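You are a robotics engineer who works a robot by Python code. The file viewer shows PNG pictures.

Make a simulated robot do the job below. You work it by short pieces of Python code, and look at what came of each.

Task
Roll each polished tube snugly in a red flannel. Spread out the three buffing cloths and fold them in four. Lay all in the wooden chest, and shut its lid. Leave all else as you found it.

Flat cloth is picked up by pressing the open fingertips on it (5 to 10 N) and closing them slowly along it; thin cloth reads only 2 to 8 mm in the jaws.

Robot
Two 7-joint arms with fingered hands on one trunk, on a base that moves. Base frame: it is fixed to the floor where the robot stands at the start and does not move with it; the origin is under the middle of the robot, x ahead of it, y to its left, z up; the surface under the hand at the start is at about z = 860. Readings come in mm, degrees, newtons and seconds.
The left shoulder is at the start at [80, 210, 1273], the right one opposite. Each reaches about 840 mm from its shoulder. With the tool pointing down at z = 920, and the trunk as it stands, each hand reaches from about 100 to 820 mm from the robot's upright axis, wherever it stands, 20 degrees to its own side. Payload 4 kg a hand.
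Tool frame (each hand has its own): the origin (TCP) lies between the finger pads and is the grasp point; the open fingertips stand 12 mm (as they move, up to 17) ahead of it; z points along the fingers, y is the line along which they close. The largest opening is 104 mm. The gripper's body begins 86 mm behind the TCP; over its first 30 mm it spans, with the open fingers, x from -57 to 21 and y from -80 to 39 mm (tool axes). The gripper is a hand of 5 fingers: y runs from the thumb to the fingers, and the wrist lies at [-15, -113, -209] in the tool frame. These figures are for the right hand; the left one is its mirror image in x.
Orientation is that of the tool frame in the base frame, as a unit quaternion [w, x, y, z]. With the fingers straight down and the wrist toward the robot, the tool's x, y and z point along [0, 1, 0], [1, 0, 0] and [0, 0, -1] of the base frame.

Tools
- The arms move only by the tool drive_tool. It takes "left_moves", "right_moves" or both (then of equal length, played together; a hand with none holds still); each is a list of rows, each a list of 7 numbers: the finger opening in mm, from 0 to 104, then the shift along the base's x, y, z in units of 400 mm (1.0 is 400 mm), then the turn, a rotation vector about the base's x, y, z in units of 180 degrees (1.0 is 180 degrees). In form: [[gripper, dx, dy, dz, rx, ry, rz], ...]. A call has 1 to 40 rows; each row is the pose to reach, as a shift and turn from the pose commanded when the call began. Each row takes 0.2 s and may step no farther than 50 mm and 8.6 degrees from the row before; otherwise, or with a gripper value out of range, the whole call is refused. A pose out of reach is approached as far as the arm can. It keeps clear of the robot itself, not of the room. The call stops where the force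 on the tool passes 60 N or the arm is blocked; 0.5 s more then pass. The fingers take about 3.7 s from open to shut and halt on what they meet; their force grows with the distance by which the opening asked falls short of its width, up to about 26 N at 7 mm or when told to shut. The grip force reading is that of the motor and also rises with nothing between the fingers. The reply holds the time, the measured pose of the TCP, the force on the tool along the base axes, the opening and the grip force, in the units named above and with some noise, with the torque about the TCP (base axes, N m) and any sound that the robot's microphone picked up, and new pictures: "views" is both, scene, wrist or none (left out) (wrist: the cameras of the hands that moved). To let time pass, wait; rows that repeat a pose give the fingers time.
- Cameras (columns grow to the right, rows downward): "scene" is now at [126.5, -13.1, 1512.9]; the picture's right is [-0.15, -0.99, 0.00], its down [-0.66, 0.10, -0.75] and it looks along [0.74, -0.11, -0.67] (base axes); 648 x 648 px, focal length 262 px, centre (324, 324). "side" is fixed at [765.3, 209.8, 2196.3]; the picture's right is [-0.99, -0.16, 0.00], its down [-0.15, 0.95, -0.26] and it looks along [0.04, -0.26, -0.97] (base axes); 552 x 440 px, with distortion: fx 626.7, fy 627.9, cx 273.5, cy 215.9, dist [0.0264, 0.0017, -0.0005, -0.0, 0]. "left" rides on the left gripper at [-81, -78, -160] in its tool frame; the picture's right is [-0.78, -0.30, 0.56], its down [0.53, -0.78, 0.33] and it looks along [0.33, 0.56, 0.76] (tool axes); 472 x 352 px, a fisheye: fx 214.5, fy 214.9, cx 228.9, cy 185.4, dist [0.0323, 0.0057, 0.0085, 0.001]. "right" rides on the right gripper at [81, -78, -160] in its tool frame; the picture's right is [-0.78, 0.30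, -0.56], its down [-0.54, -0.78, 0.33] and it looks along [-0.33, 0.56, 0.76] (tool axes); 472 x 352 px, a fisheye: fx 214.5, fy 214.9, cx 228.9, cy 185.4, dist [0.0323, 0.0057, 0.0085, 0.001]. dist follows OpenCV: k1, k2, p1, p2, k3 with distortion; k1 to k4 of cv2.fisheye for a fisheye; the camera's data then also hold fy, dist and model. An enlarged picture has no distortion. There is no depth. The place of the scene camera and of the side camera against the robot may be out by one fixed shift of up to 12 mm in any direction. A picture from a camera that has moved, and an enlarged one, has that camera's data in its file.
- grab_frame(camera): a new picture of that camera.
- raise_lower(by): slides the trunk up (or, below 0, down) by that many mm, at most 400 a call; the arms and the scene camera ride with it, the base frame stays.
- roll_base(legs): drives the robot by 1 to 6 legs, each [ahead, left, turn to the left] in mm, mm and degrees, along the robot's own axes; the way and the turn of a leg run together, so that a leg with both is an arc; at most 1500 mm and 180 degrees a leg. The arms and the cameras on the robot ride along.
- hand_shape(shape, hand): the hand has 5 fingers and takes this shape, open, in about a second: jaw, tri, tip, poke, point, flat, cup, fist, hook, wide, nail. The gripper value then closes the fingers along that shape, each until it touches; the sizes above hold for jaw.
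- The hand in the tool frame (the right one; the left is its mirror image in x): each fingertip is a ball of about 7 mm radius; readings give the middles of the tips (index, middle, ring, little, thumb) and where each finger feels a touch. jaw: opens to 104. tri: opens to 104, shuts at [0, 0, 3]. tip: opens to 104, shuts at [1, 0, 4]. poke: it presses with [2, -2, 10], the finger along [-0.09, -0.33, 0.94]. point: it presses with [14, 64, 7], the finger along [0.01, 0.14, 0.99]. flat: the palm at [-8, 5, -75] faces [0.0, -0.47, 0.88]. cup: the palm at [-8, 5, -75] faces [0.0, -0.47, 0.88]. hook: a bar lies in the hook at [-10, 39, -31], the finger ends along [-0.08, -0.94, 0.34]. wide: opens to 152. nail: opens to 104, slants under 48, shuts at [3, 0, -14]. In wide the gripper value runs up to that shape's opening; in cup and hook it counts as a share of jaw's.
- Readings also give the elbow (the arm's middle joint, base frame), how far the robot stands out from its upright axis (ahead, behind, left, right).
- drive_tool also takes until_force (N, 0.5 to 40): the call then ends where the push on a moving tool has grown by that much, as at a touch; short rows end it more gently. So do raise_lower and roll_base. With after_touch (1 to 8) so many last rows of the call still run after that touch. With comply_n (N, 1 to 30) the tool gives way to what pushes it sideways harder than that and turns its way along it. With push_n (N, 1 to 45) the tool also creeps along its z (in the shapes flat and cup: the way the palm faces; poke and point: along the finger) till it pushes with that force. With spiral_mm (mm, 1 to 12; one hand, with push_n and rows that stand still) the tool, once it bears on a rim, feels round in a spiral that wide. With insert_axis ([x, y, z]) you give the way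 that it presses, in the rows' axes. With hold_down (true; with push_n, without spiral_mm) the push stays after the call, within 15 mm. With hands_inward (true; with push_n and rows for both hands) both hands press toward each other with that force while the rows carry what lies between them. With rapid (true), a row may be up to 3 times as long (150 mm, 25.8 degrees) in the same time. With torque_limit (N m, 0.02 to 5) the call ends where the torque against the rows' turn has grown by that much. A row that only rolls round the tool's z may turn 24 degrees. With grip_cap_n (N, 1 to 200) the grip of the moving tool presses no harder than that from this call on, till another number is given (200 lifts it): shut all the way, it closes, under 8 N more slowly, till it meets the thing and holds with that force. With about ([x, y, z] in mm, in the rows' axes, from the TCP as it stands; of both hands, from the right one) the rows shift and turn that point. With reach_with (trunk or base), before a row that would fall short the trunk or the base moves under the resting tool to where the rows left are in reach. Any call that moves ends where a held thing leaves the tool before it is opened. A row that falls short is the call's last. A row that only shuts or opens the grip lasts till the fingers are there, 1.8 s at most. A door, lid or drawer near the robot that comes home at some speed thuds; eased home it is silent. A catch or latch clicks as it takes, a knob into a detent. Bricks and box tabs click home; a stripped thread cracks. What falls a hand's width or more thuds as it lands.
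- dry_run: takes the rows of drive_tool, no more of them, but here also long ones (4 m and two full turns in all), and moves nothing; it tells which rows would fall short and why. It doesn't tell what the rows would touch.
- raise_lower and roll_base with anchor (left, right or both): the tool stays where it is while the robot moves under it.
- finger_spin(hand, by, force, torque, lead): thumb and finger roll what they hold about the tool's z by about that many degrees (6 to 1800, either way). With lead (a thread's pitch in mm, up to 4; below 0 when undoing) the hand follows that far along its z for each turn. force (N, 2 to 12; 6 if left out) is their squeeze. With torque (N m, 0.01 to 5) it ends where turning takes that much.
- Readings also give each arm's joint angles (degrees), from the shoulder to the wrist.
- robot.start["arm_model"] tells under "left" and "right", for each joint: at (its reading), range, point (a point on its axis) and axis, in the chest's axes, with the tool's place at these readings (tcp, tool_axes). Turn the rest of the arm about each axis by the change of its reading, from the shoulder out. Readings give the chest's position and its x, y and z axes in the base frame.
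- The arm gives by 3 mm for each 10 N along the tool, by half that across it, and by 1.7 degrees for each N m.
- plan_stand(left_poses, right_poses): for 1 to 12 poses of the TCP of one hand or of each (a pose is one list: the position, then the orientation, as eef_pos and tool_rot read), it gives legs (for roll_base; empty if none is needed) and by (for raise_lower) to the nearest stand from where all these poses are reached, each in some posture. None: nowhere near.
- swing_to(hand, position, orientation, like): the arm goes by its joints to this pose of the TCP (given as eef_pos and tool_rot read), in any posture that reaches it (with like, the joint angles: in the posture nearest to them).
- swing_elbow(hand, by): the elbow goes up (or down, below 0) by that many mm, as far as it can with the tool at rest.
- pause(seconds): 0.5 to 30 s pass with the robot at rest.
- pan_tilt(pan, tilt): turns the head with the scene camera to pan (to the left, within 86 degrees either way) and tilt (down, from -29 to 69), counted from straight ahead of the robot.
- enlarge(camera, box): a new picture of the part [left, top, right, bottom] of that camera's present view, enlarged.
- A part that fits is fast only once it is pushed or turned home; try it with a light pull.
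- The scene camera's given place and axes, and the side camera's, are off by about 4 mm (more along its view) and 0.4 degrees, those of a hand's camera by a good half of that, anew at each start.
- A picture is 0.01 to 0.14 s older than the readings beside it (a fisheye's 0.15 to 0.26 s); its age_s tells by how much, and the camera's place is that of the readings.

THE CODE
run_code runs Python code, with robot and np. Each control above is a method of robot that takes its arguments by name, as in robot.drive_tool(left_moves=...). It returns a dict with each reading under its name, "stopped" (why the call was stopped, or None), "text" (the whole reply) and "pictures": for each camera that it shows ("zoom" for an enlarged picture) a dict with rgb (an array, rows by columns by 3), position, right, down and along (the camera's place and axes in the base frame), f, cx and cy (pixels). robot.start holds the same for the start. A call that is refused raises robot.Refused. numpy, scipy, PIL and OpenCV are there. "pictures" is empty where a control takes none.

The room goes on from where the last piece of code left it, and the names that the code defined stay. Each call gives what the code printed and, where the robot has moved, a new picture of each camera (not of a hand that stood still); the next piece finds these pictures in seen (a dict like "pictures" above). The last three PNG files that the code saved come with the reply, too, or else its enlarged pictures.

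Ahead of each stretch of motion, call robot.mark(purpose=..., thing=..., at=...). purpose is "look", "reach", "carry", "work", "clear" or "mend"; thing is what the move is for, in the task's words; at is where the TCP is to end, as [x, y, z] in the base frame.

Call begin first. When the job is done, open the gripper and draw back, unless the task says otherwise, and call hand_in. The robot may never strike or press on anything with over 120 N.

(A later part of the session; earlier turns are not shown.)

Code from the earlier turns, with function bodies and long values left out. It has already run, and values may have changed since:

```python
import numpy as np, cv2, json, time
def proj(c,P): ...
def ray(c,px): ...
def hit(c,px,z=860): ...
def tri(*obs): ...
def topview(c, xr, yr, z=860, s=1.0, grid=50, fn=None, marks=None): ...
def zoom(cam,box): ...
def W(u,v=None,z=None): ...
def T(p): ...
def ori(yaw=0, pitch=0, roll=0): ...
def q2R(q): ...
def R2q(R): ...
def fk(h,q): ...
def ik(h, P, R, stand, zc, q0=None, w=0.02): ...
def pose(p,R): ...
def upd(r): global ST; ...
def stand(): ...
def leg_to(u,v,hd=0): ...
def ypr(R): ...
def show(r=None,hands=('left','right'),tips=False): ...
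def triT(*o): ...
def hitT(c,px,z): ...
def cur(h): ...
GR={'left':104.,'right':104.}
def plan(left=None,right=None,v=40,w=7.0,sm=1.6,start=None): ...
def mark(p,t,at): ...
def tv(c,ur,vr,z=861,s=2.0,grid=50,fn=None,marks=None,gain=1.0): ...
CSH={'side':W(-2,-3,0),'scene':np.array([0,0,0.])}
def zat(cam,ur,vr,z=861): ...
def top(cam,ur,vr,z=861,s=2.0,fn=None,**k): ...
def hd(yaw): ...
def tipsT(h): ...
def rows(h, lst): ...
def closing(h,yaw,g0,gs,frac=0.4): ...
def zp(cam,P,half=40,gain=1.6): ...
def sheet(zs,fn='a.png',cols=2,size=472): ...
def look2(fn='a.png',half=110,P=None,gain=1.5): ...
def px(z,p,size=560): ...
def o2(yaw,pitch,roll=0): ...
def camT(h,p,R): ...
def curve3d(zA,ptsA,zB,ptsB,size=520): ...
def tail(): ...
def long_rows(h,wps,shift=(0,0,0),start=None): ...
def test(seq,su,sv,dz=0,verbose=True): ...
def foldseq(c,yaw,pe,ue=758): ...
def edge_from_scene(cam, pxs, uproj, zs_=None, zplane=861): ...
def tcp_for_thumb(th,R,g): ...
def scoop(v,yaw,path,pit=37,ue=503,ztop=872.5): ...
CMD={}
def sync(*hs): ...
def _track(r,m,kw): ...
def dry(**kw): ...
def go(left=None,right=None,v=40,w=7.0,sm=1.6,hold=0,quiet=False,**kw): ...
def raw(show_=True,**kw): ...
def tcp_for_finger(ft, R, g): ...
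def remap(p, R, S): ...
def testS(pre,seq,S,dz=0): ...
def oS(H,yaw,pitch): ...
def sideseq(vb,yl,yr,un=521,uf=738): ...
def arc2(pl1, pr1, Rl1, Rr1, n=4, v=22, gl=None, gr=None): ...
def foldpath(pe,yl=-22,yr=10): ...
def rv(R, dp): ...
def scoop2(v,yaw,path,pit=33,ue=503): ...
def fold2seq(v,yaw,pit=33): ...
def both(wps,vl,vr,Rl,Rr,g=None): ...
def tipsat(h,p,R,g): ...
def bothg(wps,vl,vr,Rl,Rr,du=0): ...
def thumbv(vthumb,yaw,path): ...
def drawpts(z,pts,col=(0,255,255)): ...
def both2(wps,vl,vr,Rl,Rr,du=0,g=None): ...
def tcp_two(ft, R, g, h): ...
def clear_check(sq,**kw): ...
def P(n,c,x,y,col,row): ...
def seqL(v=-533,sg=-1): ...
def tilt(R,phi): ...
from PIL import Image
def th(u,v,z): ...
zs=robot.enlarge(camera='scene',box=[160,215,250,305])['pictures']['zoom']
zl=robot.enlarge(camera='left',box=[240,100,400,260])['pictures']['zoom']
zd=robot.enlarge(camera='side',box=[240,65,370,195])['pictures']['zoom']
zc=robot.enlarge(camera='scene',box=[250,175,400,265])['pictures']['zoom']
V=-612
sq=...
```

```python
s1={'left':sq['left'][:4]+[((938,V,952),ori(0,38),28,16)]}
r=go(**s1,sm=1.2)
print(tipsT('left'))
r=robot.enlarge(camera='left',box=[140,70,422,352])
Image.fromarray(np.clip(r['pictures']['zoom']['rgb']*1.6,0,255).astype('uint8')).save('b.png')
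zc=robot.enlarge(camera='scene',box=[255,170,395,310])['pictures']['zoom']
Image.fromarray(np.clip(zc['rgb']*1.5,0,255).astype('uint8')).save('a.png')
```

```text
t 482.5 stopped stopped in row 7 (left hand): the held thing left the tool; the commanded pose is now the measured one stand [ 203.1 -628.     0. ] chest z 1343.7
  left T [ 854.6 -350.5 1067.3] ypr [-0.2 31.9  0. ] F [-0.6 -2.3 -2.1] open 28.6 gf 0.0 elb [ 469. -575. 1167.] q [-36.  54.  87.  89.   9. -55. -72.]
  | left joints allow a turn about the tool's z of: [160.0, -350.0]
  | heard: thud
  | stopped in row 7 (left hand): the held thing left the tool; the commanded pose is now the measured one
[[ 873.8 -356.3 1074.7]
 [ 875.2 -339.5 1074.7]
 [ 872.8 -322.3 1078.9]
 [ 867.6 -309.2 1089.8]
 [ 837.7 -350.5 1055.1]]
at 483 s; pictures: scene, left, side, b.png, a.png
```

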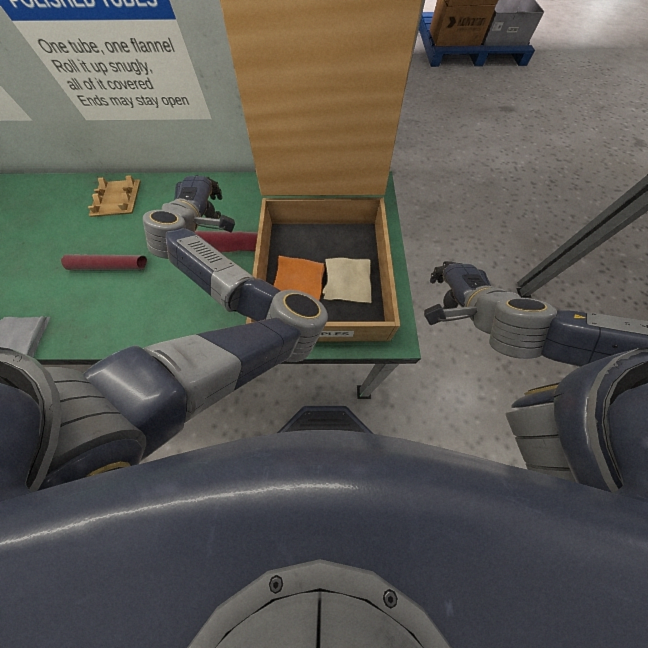

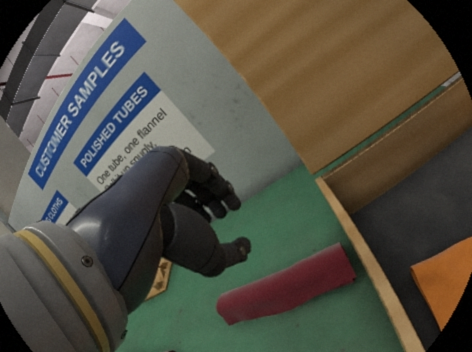

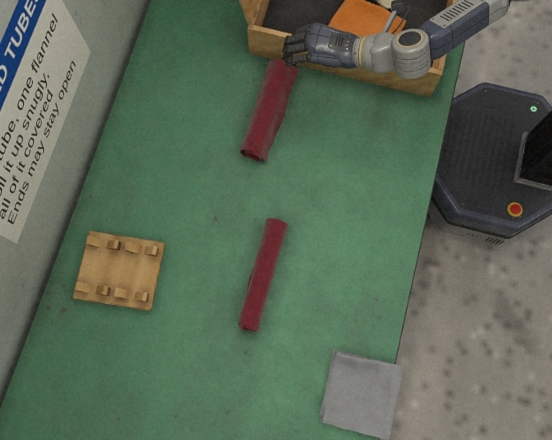

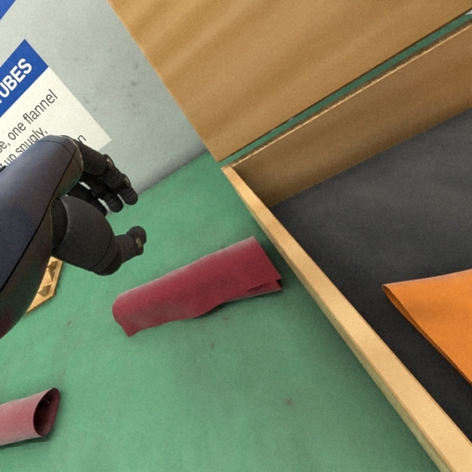

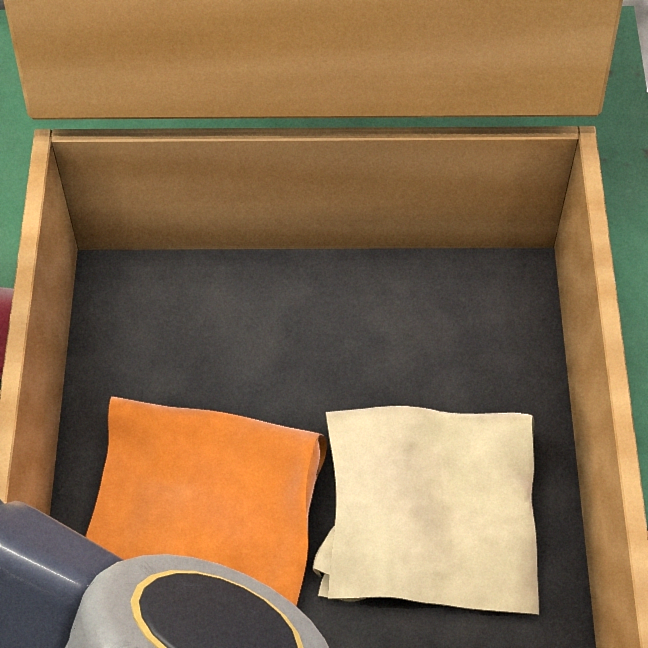

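```python
mark('mend','polished tube rolled in red flannel',(900,-290,890))
top('side',(800,1000),(-450,-130),z=880,s=3.0,fn='a.png',gain=1.6)
zl=robot.enlarge(camera='left',box=[205,205,365,345])['pictures']['zoom']
Image.fromarray(np.clip(zl['rgb']*1.9,0,255).astype('uint8')).resize((900,int(900*zl['rgb'].shape[0]/zl['rgb'].shape[1])),Image.LANCZOS).save('b.png')
zs=robot.enlarge(camera='scene',box=[180,200,270,290])['pictures']['zoom']
Image.fromarray(np.clip(zs['rgb']*1.6,0,255).astype('uint8')).save('c.png')
```

```text
at 483 s; pictures: a.png, b.png, c.png
```

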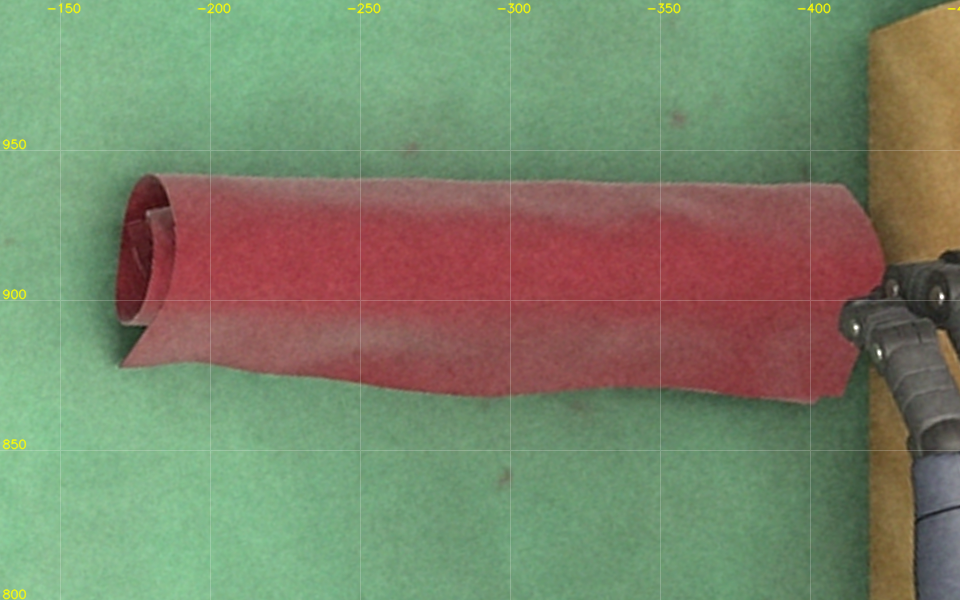

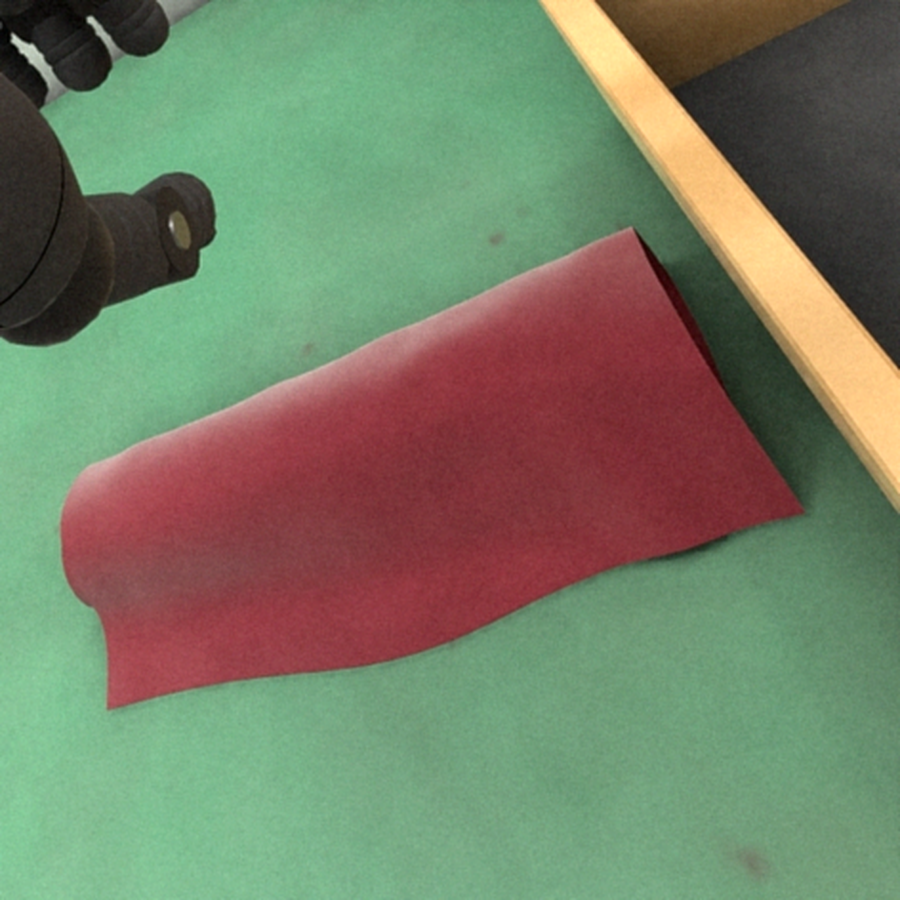

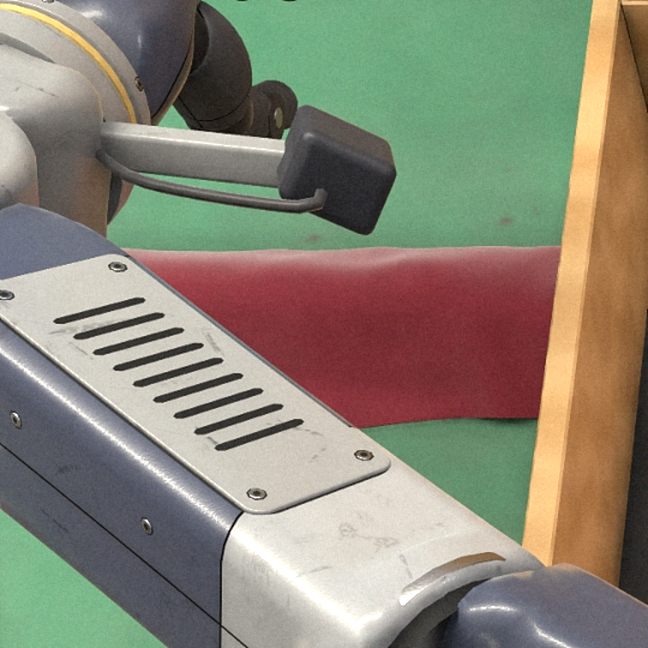

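```python
print(proj(robot.grab_frame(camera='side')['pictures']['side'],W(916,-180,880)))
zd=robot.enlarge(camera='side',box=[228,130,284,175])['pictures']['zoom']
Image.fromarray(np.clip(zd['rgb']*2.4,0,255).astype('uint8')).resize((1104,int(1104*zd['rgb'].shape[0]/zd['rgb'].shape[1])),Image.LANCZOS).save('a.png'); print(zd['rgb'].shape)
zs=robot.enlarge(camera='scene',box=[105,240,155,290])['pictures']['zoom']
Image.fromarray(np.clip(zs['rgb']*2.2,0,255).astype('uint8')).save('b.png')
zl=robot.enlarge(camera='left',box=[290,215,370,295])['pictures']['zoom']
Image.fromarray(np.clip(zl['rgb']*2.5,0,255).astype('uint8')).resize((800,800),Image.LANCZOS).save('c.png')
```

```text
[252.52706089 152.99692845]
(443, 552, 3)
at 483 s; pictures: a.png, b.png, c.png
```

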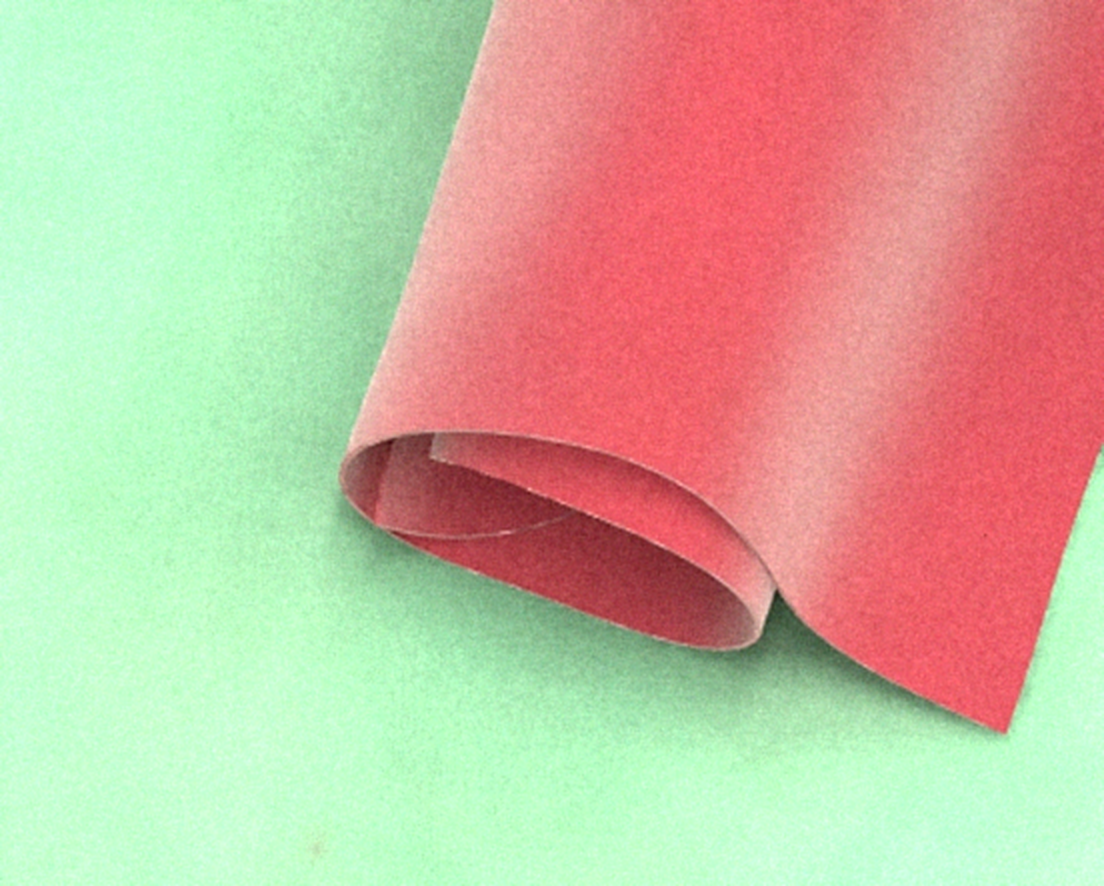

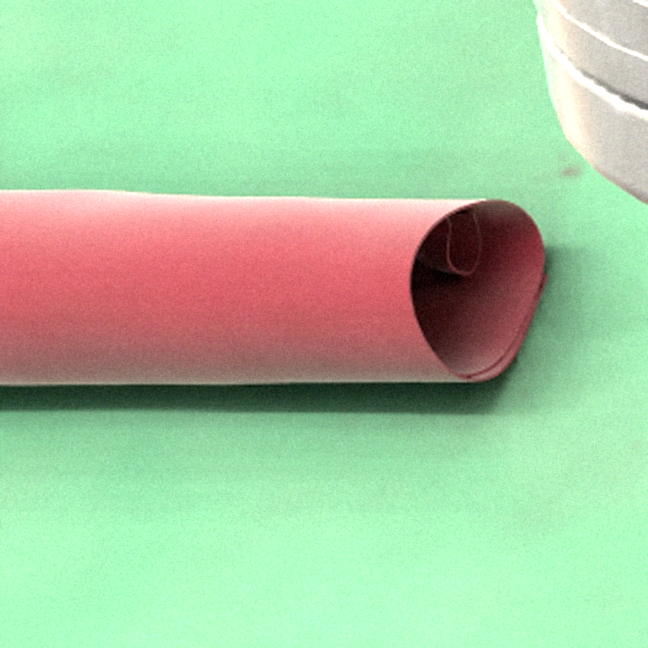

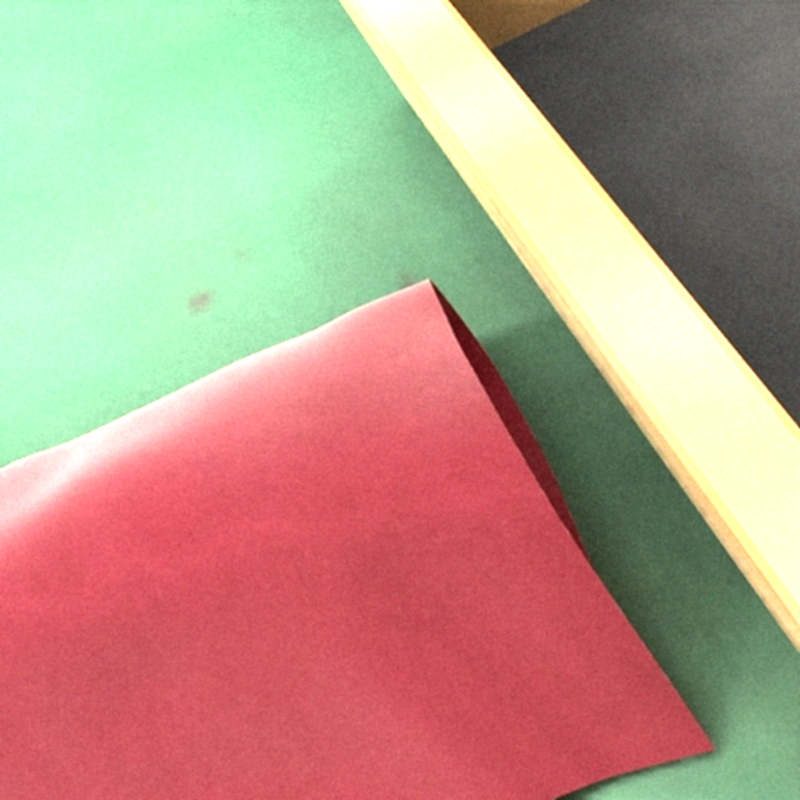

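```python
print(CMD['left'] if isinstance(CMD,dict) else CMD, GR)
sync()
print(hitT(zd,(503,367),861),hitT(zd,(170,240),882),hitT(zd,(381,317),876))
print(hitT(zl,(712*472/800,748*472/800),862))
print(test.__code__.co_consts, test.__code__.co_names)
seq={'left':[((914,-295,960),ori(-1,-12),64),((914,-295,877),ori(-1,-12),64),((914,-295,1060),ori(0,10),40),((920,-612,1060),ori(0,25),40),((938,-612,930),ori(0,30),40),((895,-612,890),ori(0,22),40),((880,-560,1050),ori(0,10),60),((820,72,960),ori(0,-8),64),((820,72,877),ori(0,-8),64),((800,0,1060),ori(0,-8),40),((680,-665,1060),ori(0,-10),40),((670,-665,940),ori(0,-10),40),((626,-665,890),ori(0,-15),40)]}
for su,sv in ((300,-500),(300,-560),(330,-520),(280,-460)):
    print(su,sv); test(seq,su,sv)
```

```text
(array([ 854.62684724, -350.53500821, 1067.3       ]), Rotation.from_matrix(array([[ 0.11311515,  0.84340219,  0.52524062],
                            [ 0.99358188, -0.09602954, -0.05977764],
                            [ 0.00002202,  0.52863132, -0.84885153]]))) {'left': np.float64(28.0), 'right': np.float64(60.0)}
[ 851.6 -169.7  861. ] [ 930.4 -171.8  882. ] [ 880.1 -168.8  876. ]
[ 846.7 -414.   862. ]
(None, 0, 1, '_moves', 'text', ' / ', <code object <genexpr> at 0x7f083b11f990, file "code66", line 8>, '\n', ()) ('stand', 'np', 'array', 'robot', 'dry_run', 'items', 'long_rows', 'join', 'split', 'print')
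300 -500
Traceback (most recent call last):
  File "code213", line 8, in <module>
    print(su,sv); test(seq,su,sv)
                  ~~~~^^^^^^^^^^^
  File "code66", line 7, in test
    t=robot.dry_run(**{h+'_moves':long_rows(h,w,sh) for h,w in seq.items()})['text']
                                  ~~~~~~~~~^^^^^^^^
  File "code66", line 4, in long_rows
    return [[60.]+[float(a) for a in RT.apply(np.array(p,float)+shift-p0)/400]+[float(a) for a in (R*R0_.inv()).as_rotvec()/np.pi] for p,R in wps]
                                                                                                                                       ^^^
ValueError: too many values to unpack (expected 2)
at 483 s; pictures: none, as the robot has not moved
```

```python
print(CSH)
top('side',(800,1000),(-450,-130),z=880,s=3.0,fn='a.png',gain=1.6)
top('left',(800,1000),(-450,-130),z=880,s=3.0,fn='b.png',gain=1.8)
top('scene',(800,1000),(-450,-130),z=880,s=3.0,fn='c.png',gain=1.6)
seq2={'left':[(p,R) for p,R,g in seq['left']]}
for su,sv in ((300,-500),(300,-560),(330,-520),(280,-460)):
    print(su,sv); test(seq2,su,sv)
```

```text
{'side': array([-2.31712484, -2.76241424,  0.        ]), 'scene': array([-1.49094143,  0.16460147,  7.        ])}
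300 -500
300 -500 0 every row is in reach
300 -560
300 -560 0 left hand would fall short: row 9 (row 9: joint 4 at its end (1 is at the shoulder); short by 29.0 mm and 0.0 degrees; another posture of the arm reaches the last pose; w
330 -520
330 -520 0 every row is in reach
280 -460
280 -460 0 every row is in reach
at 483 s; pictures: scene, side, a.png, b.png, c.png
```

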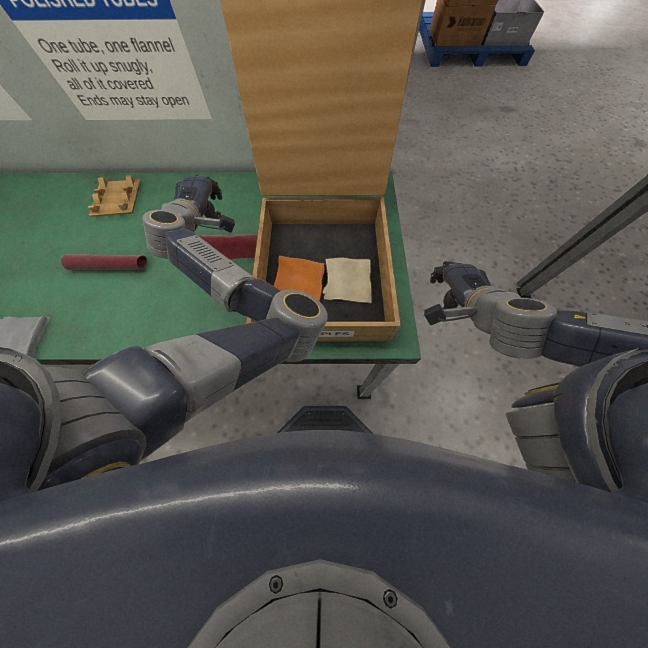

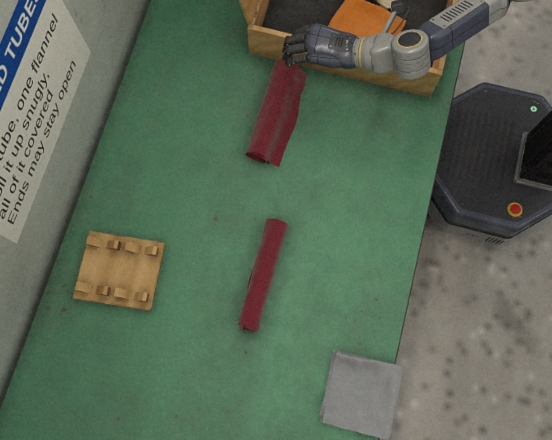

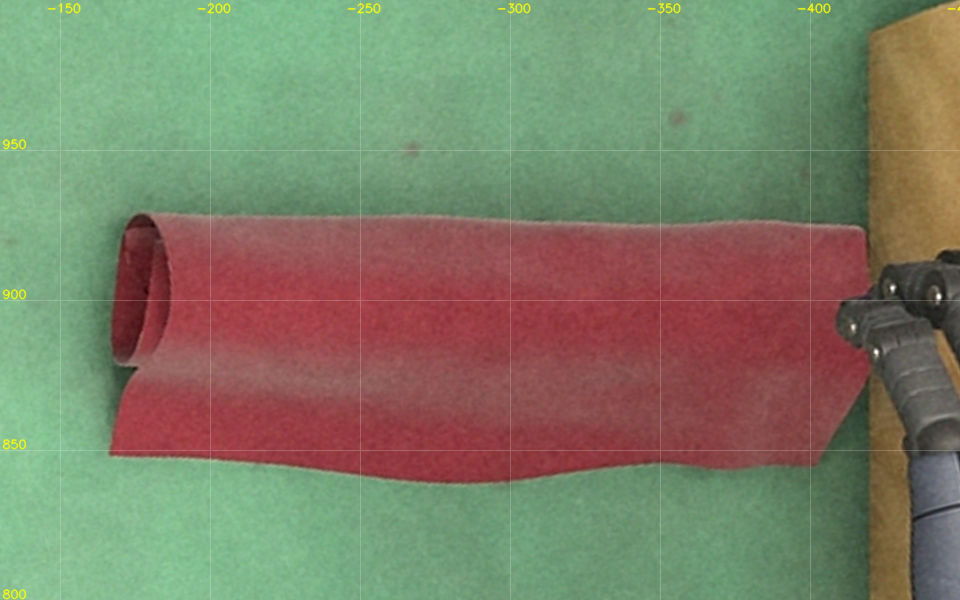

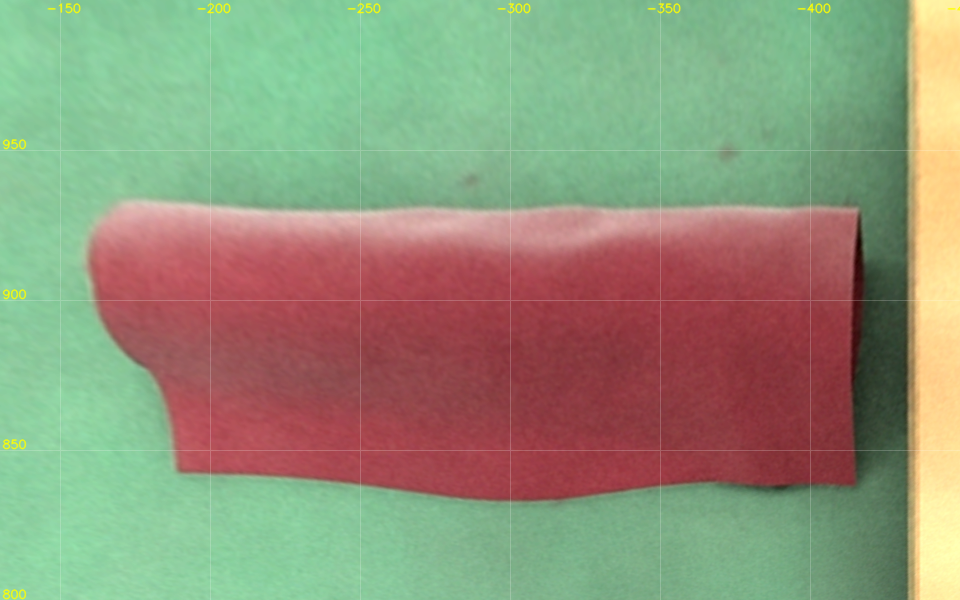

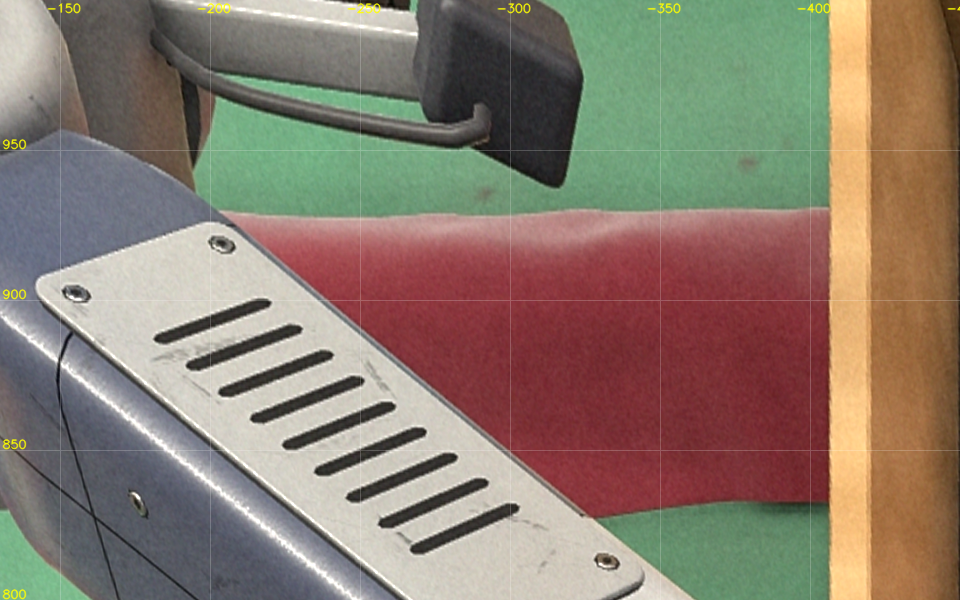

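```python
lg=leg_to(300,-495,0); print(lg)
mark('mend','polished tube rolled in red flannel',(952,-217,1067))
r=robot.roll_base(legs=[lg] if np.ndim(lg)==1 else lg); upd(r); sync(); show(r)
top('side',(800,1000),(-450,-130),z=880,s=3.0,fn='a.png',gain=1.6)
top('left',(800,1000),(-450,-130),z=880,s=3.0,fn='b.png',gain=1.8)
```

```text
[96.85996080410031, 133.00109432666468, 0.0]
t 485.4 stopped None stand [ 300.2 -493.    -0.2] chest z 1343.7
  left T [ 952.9 -217.6 1066.3] ypr [-0.5 31.8 -0.2] F [-2.8 -1.1 -1.7] open 27.0 gf 0.0 elb [ 566. -443. 1167.] q [-36.  54.  87.  89.   9. -55. -72.]
  right T [ 694.5 -748.6 1046.3] ypr [ 0.1 12.3  0.1] F [-1.4  1.2 -1.3] open 60.8 gf 0.0 elb [  410. -1002.  1362.] q [  82.   91. -130.  133.    2.  -48.   95.]
at 485 s; pictures: scene, right, left, side, a.png, b.png
```

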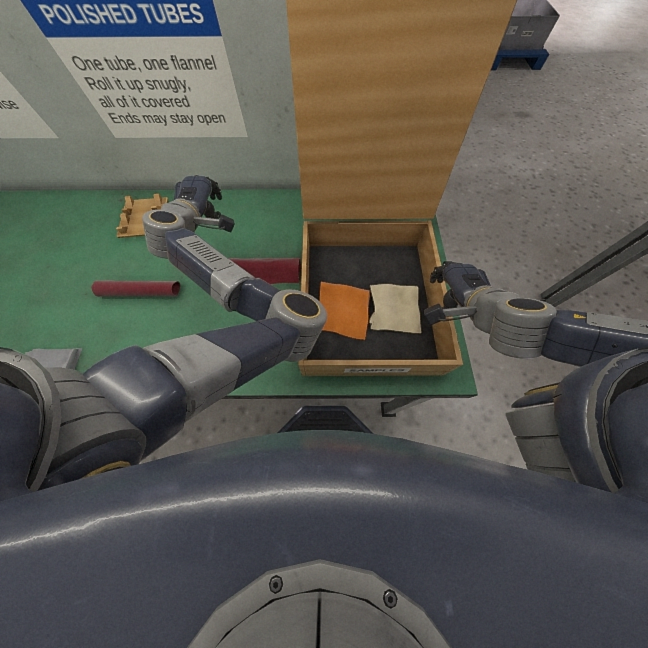

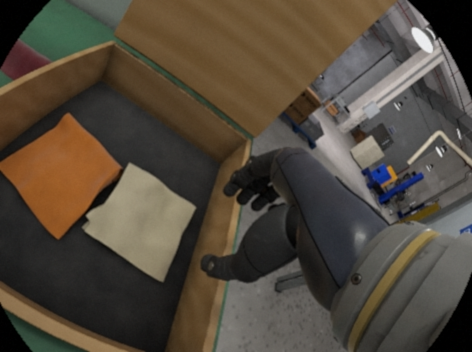

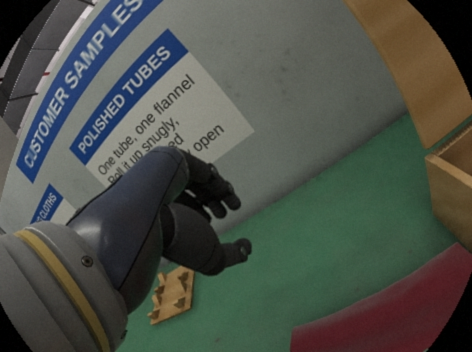

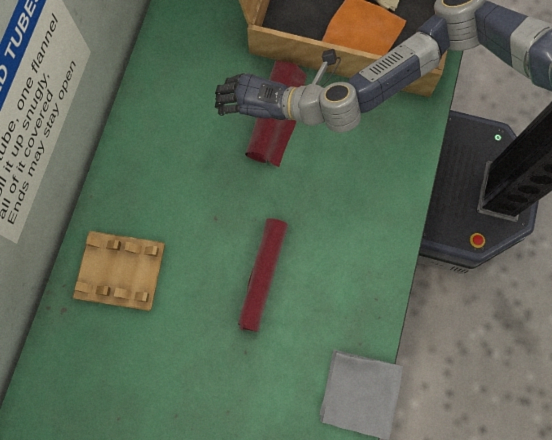

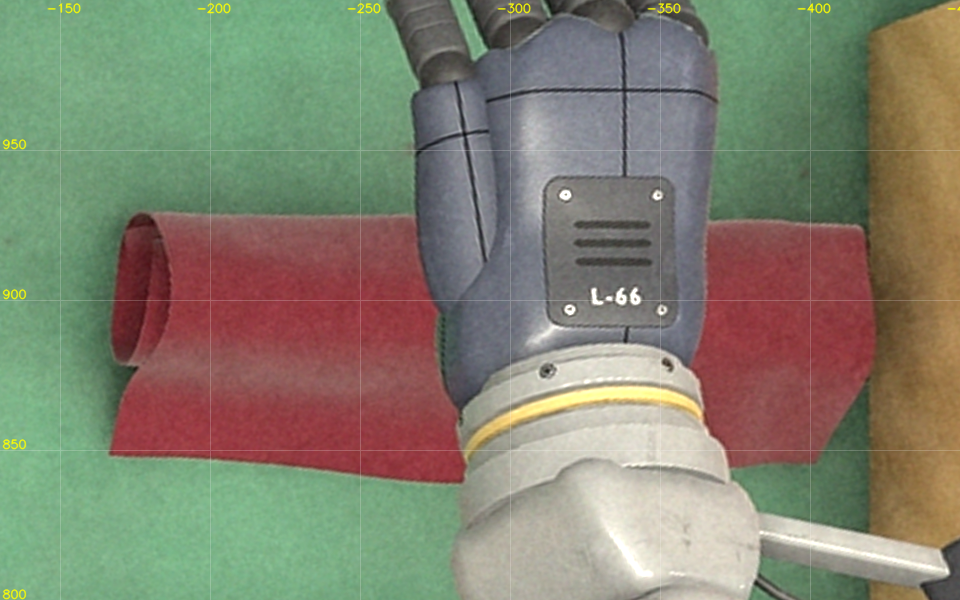

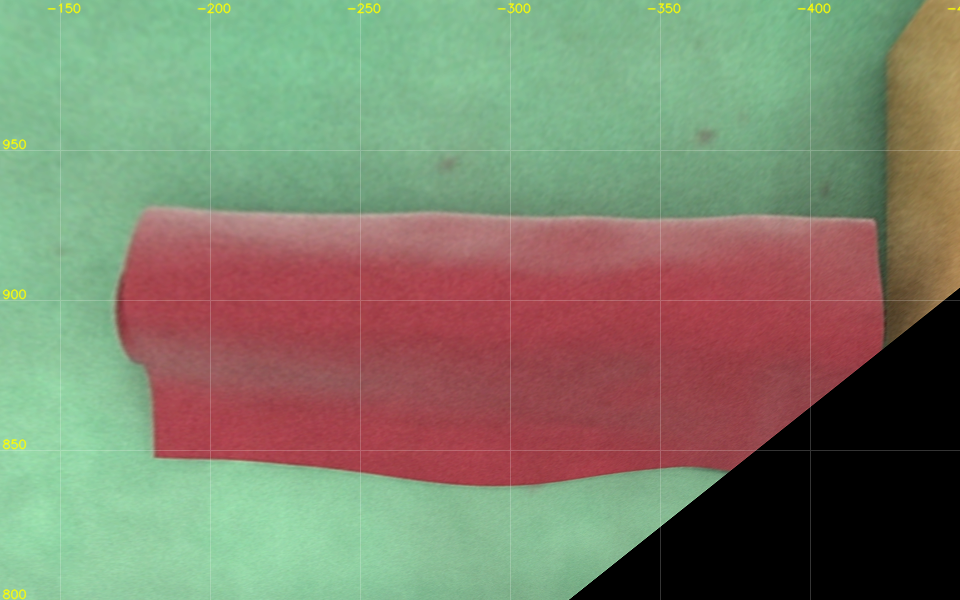

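```python
Rp=ori(-1,-8)
sq={'left':[((912,-285,970),ori(-1,0),64,24),((905,-295,910),Rp,66,14),((905,-295,879),Rp,64,8)],
    'right':[((680,-860,1040),o2(0,8),60,25),((655,-910,1015),o2(0,5),60,18)]}
dry(**sq,sm=1.2)
mark('mend','polished tube rolled in red flannel',(905,-295,876))
r=go(**sq,sm=1.2)
print(tipsT('left'))
r=robot.enlarge(camera='left',box=[140,100,392,352])
Image.fromarray(np.clip(r['pictures']['zoom']['rgb']*1.6,0,255).astype('uint8')).save('b.png')
```

```text
Traceback (most recent call last):
  File "code216", line 4, in <module>
    dry(**sq,sm=1.2)
    ~~~^^^^^^^^^^^^^
  File "code75", line 17, in dry
    m=plan(start=CMD,**kw); print(len(next(iter(m.values()))),'rows:',' / '.join(l for l in robot.dry_run(**m)['text'].split('\n') if 'fingertips' not in l))
  File "code14", line 10, in plan
    assert len(wp)==K
           ^^^^^^^^^^
AssertionError
at 485 s; pictures: none, as the robot has not moved
```

```python
sq['right']=[((680,-850,1040),o2(0,8),60,25),((662,-897,1022),o2(0,6),60,18),((655,-910,1015),o2(0,5),60,18)]
m=plan(start=CMD,sm=1.2,**sq); t=robot.dry_run(**m)['text']; print(t[:300])
assert 'every row is in reach' in t
mark('mend','polished tube rolled in red flannel',(905,-295,876))
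r=go(**sq,sm=1.2)
print(tipsT('left'))
r=robot.enlarge(camera='left',box=[140,100,392,352])
Image.fromarray(np.clip(r['pictures']['zoom']['rgb']*1.6,0,255).astype('uint8')).save('b.png')
```

```text
every row is in reach
left fingertips at the last pose, as now bent (base frame): [[886.0, -401.0, 873.0], [888.0, -384.0, 873.0], [890.0, -368.0, 877.0], [896.0, -354.0, 888.0], [844.0, -390.0, 880.0]]
right fingertips at the last pose, as now bent (base frame): [[588.0, -974.0, 1014.0], [586.0, -9
t 489.7 stopped None stand [ 300.1 -493.1   -0.2] chest z 1344.1
  left T [ 904.5 -295.8  879.5] ypr [-1.  -8.1  0.1] F [ 0.4 -0.2 -1.8] open 65.8 gf 0.0 elb [ 577. -440. 1176.] q [-34.  56.  90.  60. -40. -50. -40.]
  right T [ 653.9 -909.7 1015. ] ypr [-0.1  5.2 -0.2] F [-1.9  0.7 -0.5] open 60.8 gf 0.0 elb [ 318. -984. 1429.] q [ 100.  104. -135.  115.    9.   -8.   83.]
  | left joints allow a turn about the tool's z of: [70.0, -80.0]
  | right joints allow a turn about the tool's z of: [140.0, 0.0]
[[ 942.6 -302.4  870.8]
 [ 943.8 -285.8  870.5]
 [ 944.1 -269.   873.6]
 [ 948.9 -254.7  886.3]
 [ 865.  -294.9  881.9]]
at 490 s; pictures: scene, right, left, side, b.png
```

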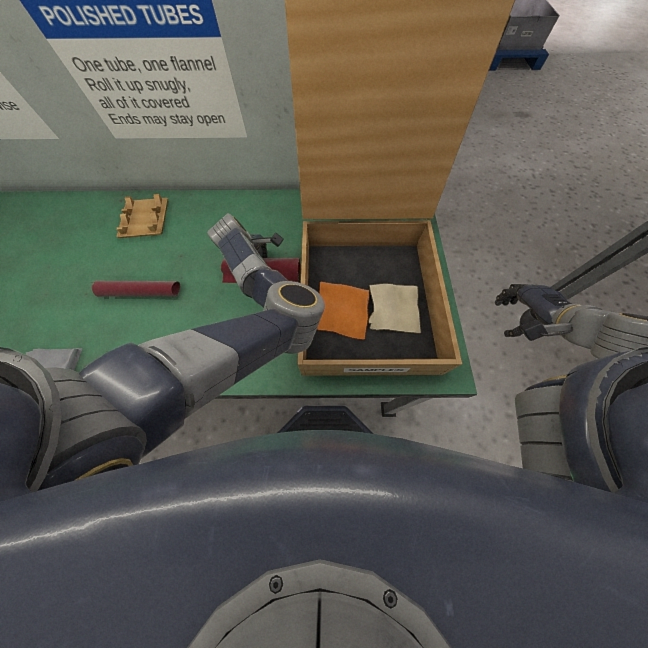

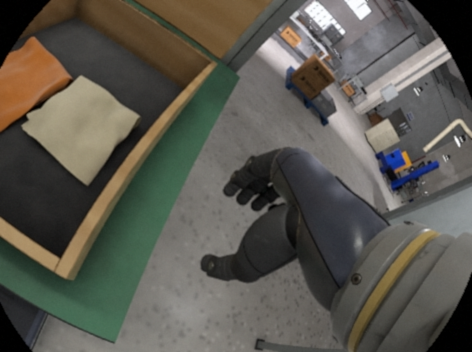

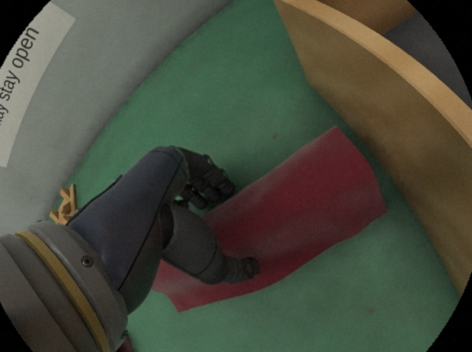

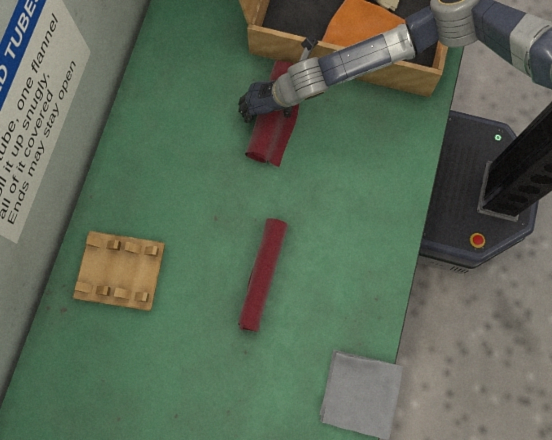

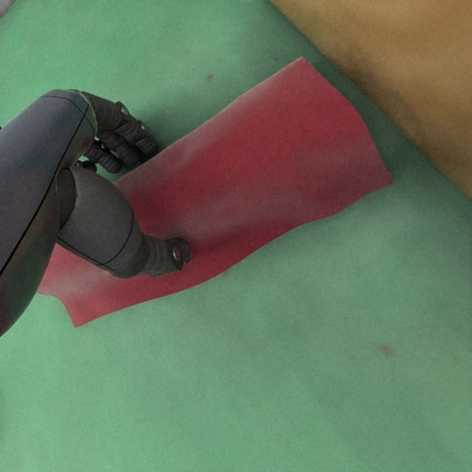

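```python
Rp=ori(-1,-7)
r=go(left=[((905,-295,876.5),Rp,50,3),((905,-295,875),Rp,20,3)],hold=3,grip_cap_n=18,sm=0.5)
print(tipsT('left'))
r=robot.enlarge(camera='left',box=[140,100,392,352])
Image.fromarray(np.clip(r['pictures']['zoom']['rgb']*1.6,0,255).astype('uint8')).save('b.png')
```

```text
t 492.5 stopped None stand [ 300.1 -493.1   -0.2] chest z 1344.1
  left T [ 904.4 -296.   875.8] ypr [-1.  -6.9  0.3] F [-0.1 -0.8 -2.7] open 36.1 gf 18.1 elb [ 573. -441. 1173.] q [-35.  55.  90.  61. -39. -49. -42.]
  | left_mean force: [-0.32, -0.79, -2.59]
  | left_touch: [-, -, -, -, [-1.7, -18.3, 1.6]]
  | right_mean force: [-1.67, 0.91, -0.56]
  | left joints allow a turn about the tool's z of: [70.0, -80.0]
[[ 929.7 -302.3  868.7]
 [ 930.1 -285.8  868.7]
 [ 929.5 -269.   873. ]
 [ 929.9 -254.5  885.4]
 [ 879.7 -297.7  876.1]]
at 493 s; pictures: scene, left, side, b.png
```

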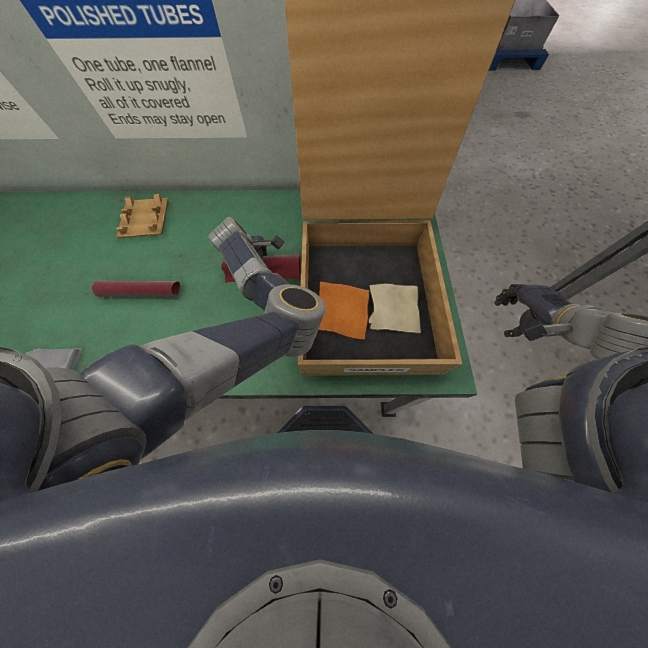

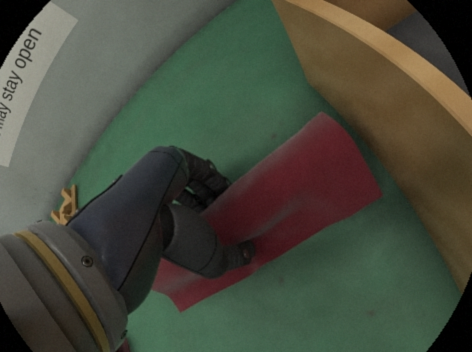

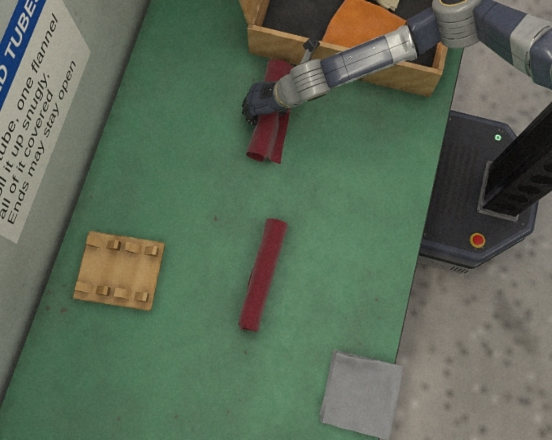

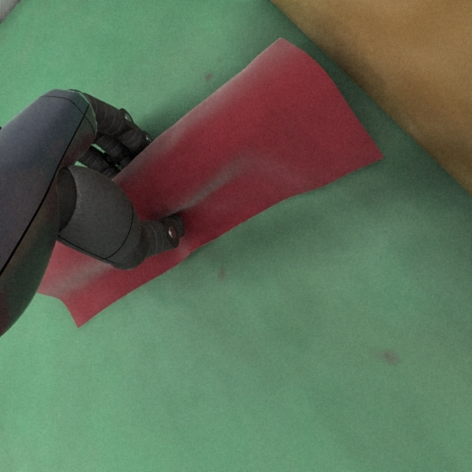

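```python
r=go(left=[((905,-293,888),Rp,20,6),((905,-288,945),ori(-1,0),20,14)],sm=0.8)
print(tipsT('left'))
print(r['text'][:900])
r=robot.enlarge(camera='left',box=[140,100,392,352])
Image.fromarray(np.clip(r['pictures']['zoom']['rgb']*1.6,0,255).astype('uint8')).save('b.png')
a=zp('scene',np.array([905,-290,940.]),half=70,gain=1.5); b=zp('side',np.array([905,-290,940.]),half=70,gain=1.6)
sheet([a,b],'a.png',2,600)
```

```text
t 494.5 stopped None stand [ 300.1 -493.1   -0.2] chest z 1343.1
  left T [ 904.1 -289.2  945.9] ypr [-1.  -0.3  0.3] F [-1.2 -3.  -3. ] open 35.9 gf 17.9 elb [ 561. -465. 1184.] q [-41.  58.  90.  76. -32. -55. -48.]
  | left_touch: [-, -, -, -, [-2.2, -17.7, 2.3]]
  | left joints allow a turn about the tool's z of: [100.0, -110.0]
[[ 930.  -295.5  941.7]
 [ 930.4 -279.   941.8]
 [ 929.3 -262.2  945.9]
 [ 927.3 -247.9  957.4]
 [ 879.5 -290.9  943.3]]
t: 494.5
left_eef_pos: [866.9, -386.7, 945.9]
left_tool_rot: [-0.004, 0.751, 0.661, 0.0]
left_contact_force: [-1.5, -2.9, -3.0]
left_torque: [0.31, -0.31, 0.25]
left_opening: 35.9
left_gripper_force: 17.9
left_shape: jaw
left_fingertips: [[-5.8, 26.0, 4.0], [10.7, 26.1, 4.0], [27.5, 24.7, 0.0], [41.8, 22.4, -11.4], [-2.1, -24.6, 2.7]]
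left_touch: [-, -, -, -, [-2.2, -17.7, 2.3]]
left_joint angles: [-41.1, 58.0, 90.0, 76.2, -32.2, -55.2, -48.0]
left_elbow: [507.0, -524.0, 1184.0]
right_eef_pos: [550.2, -975.9, 1014.9]
right_tool_rot: [0.035, 0.745, 0.666, 0.029]
right_contact_force: [-1.7, 0.9, -0.6]
right_torque: [0.23, -0.48, -0.03]
right_opening: 60.8
right_gripper_force: 0.1
right_shape: jaw
right_fingertips: [[5.8, 37.2, 4.0], [-10.9, 36.8, 4.0], [-27.8, 38.3, -0.8], [-41.8, 37.1, -11.7], [-0.7, -37.3, 2.5]]
right_joint angles: [99.8, 104.0, -134.7, 114.9, 9.5, -8.4, 83.2]
right_elbo
at 495 s; pictures: scene, left, side, b.png, a.png
```

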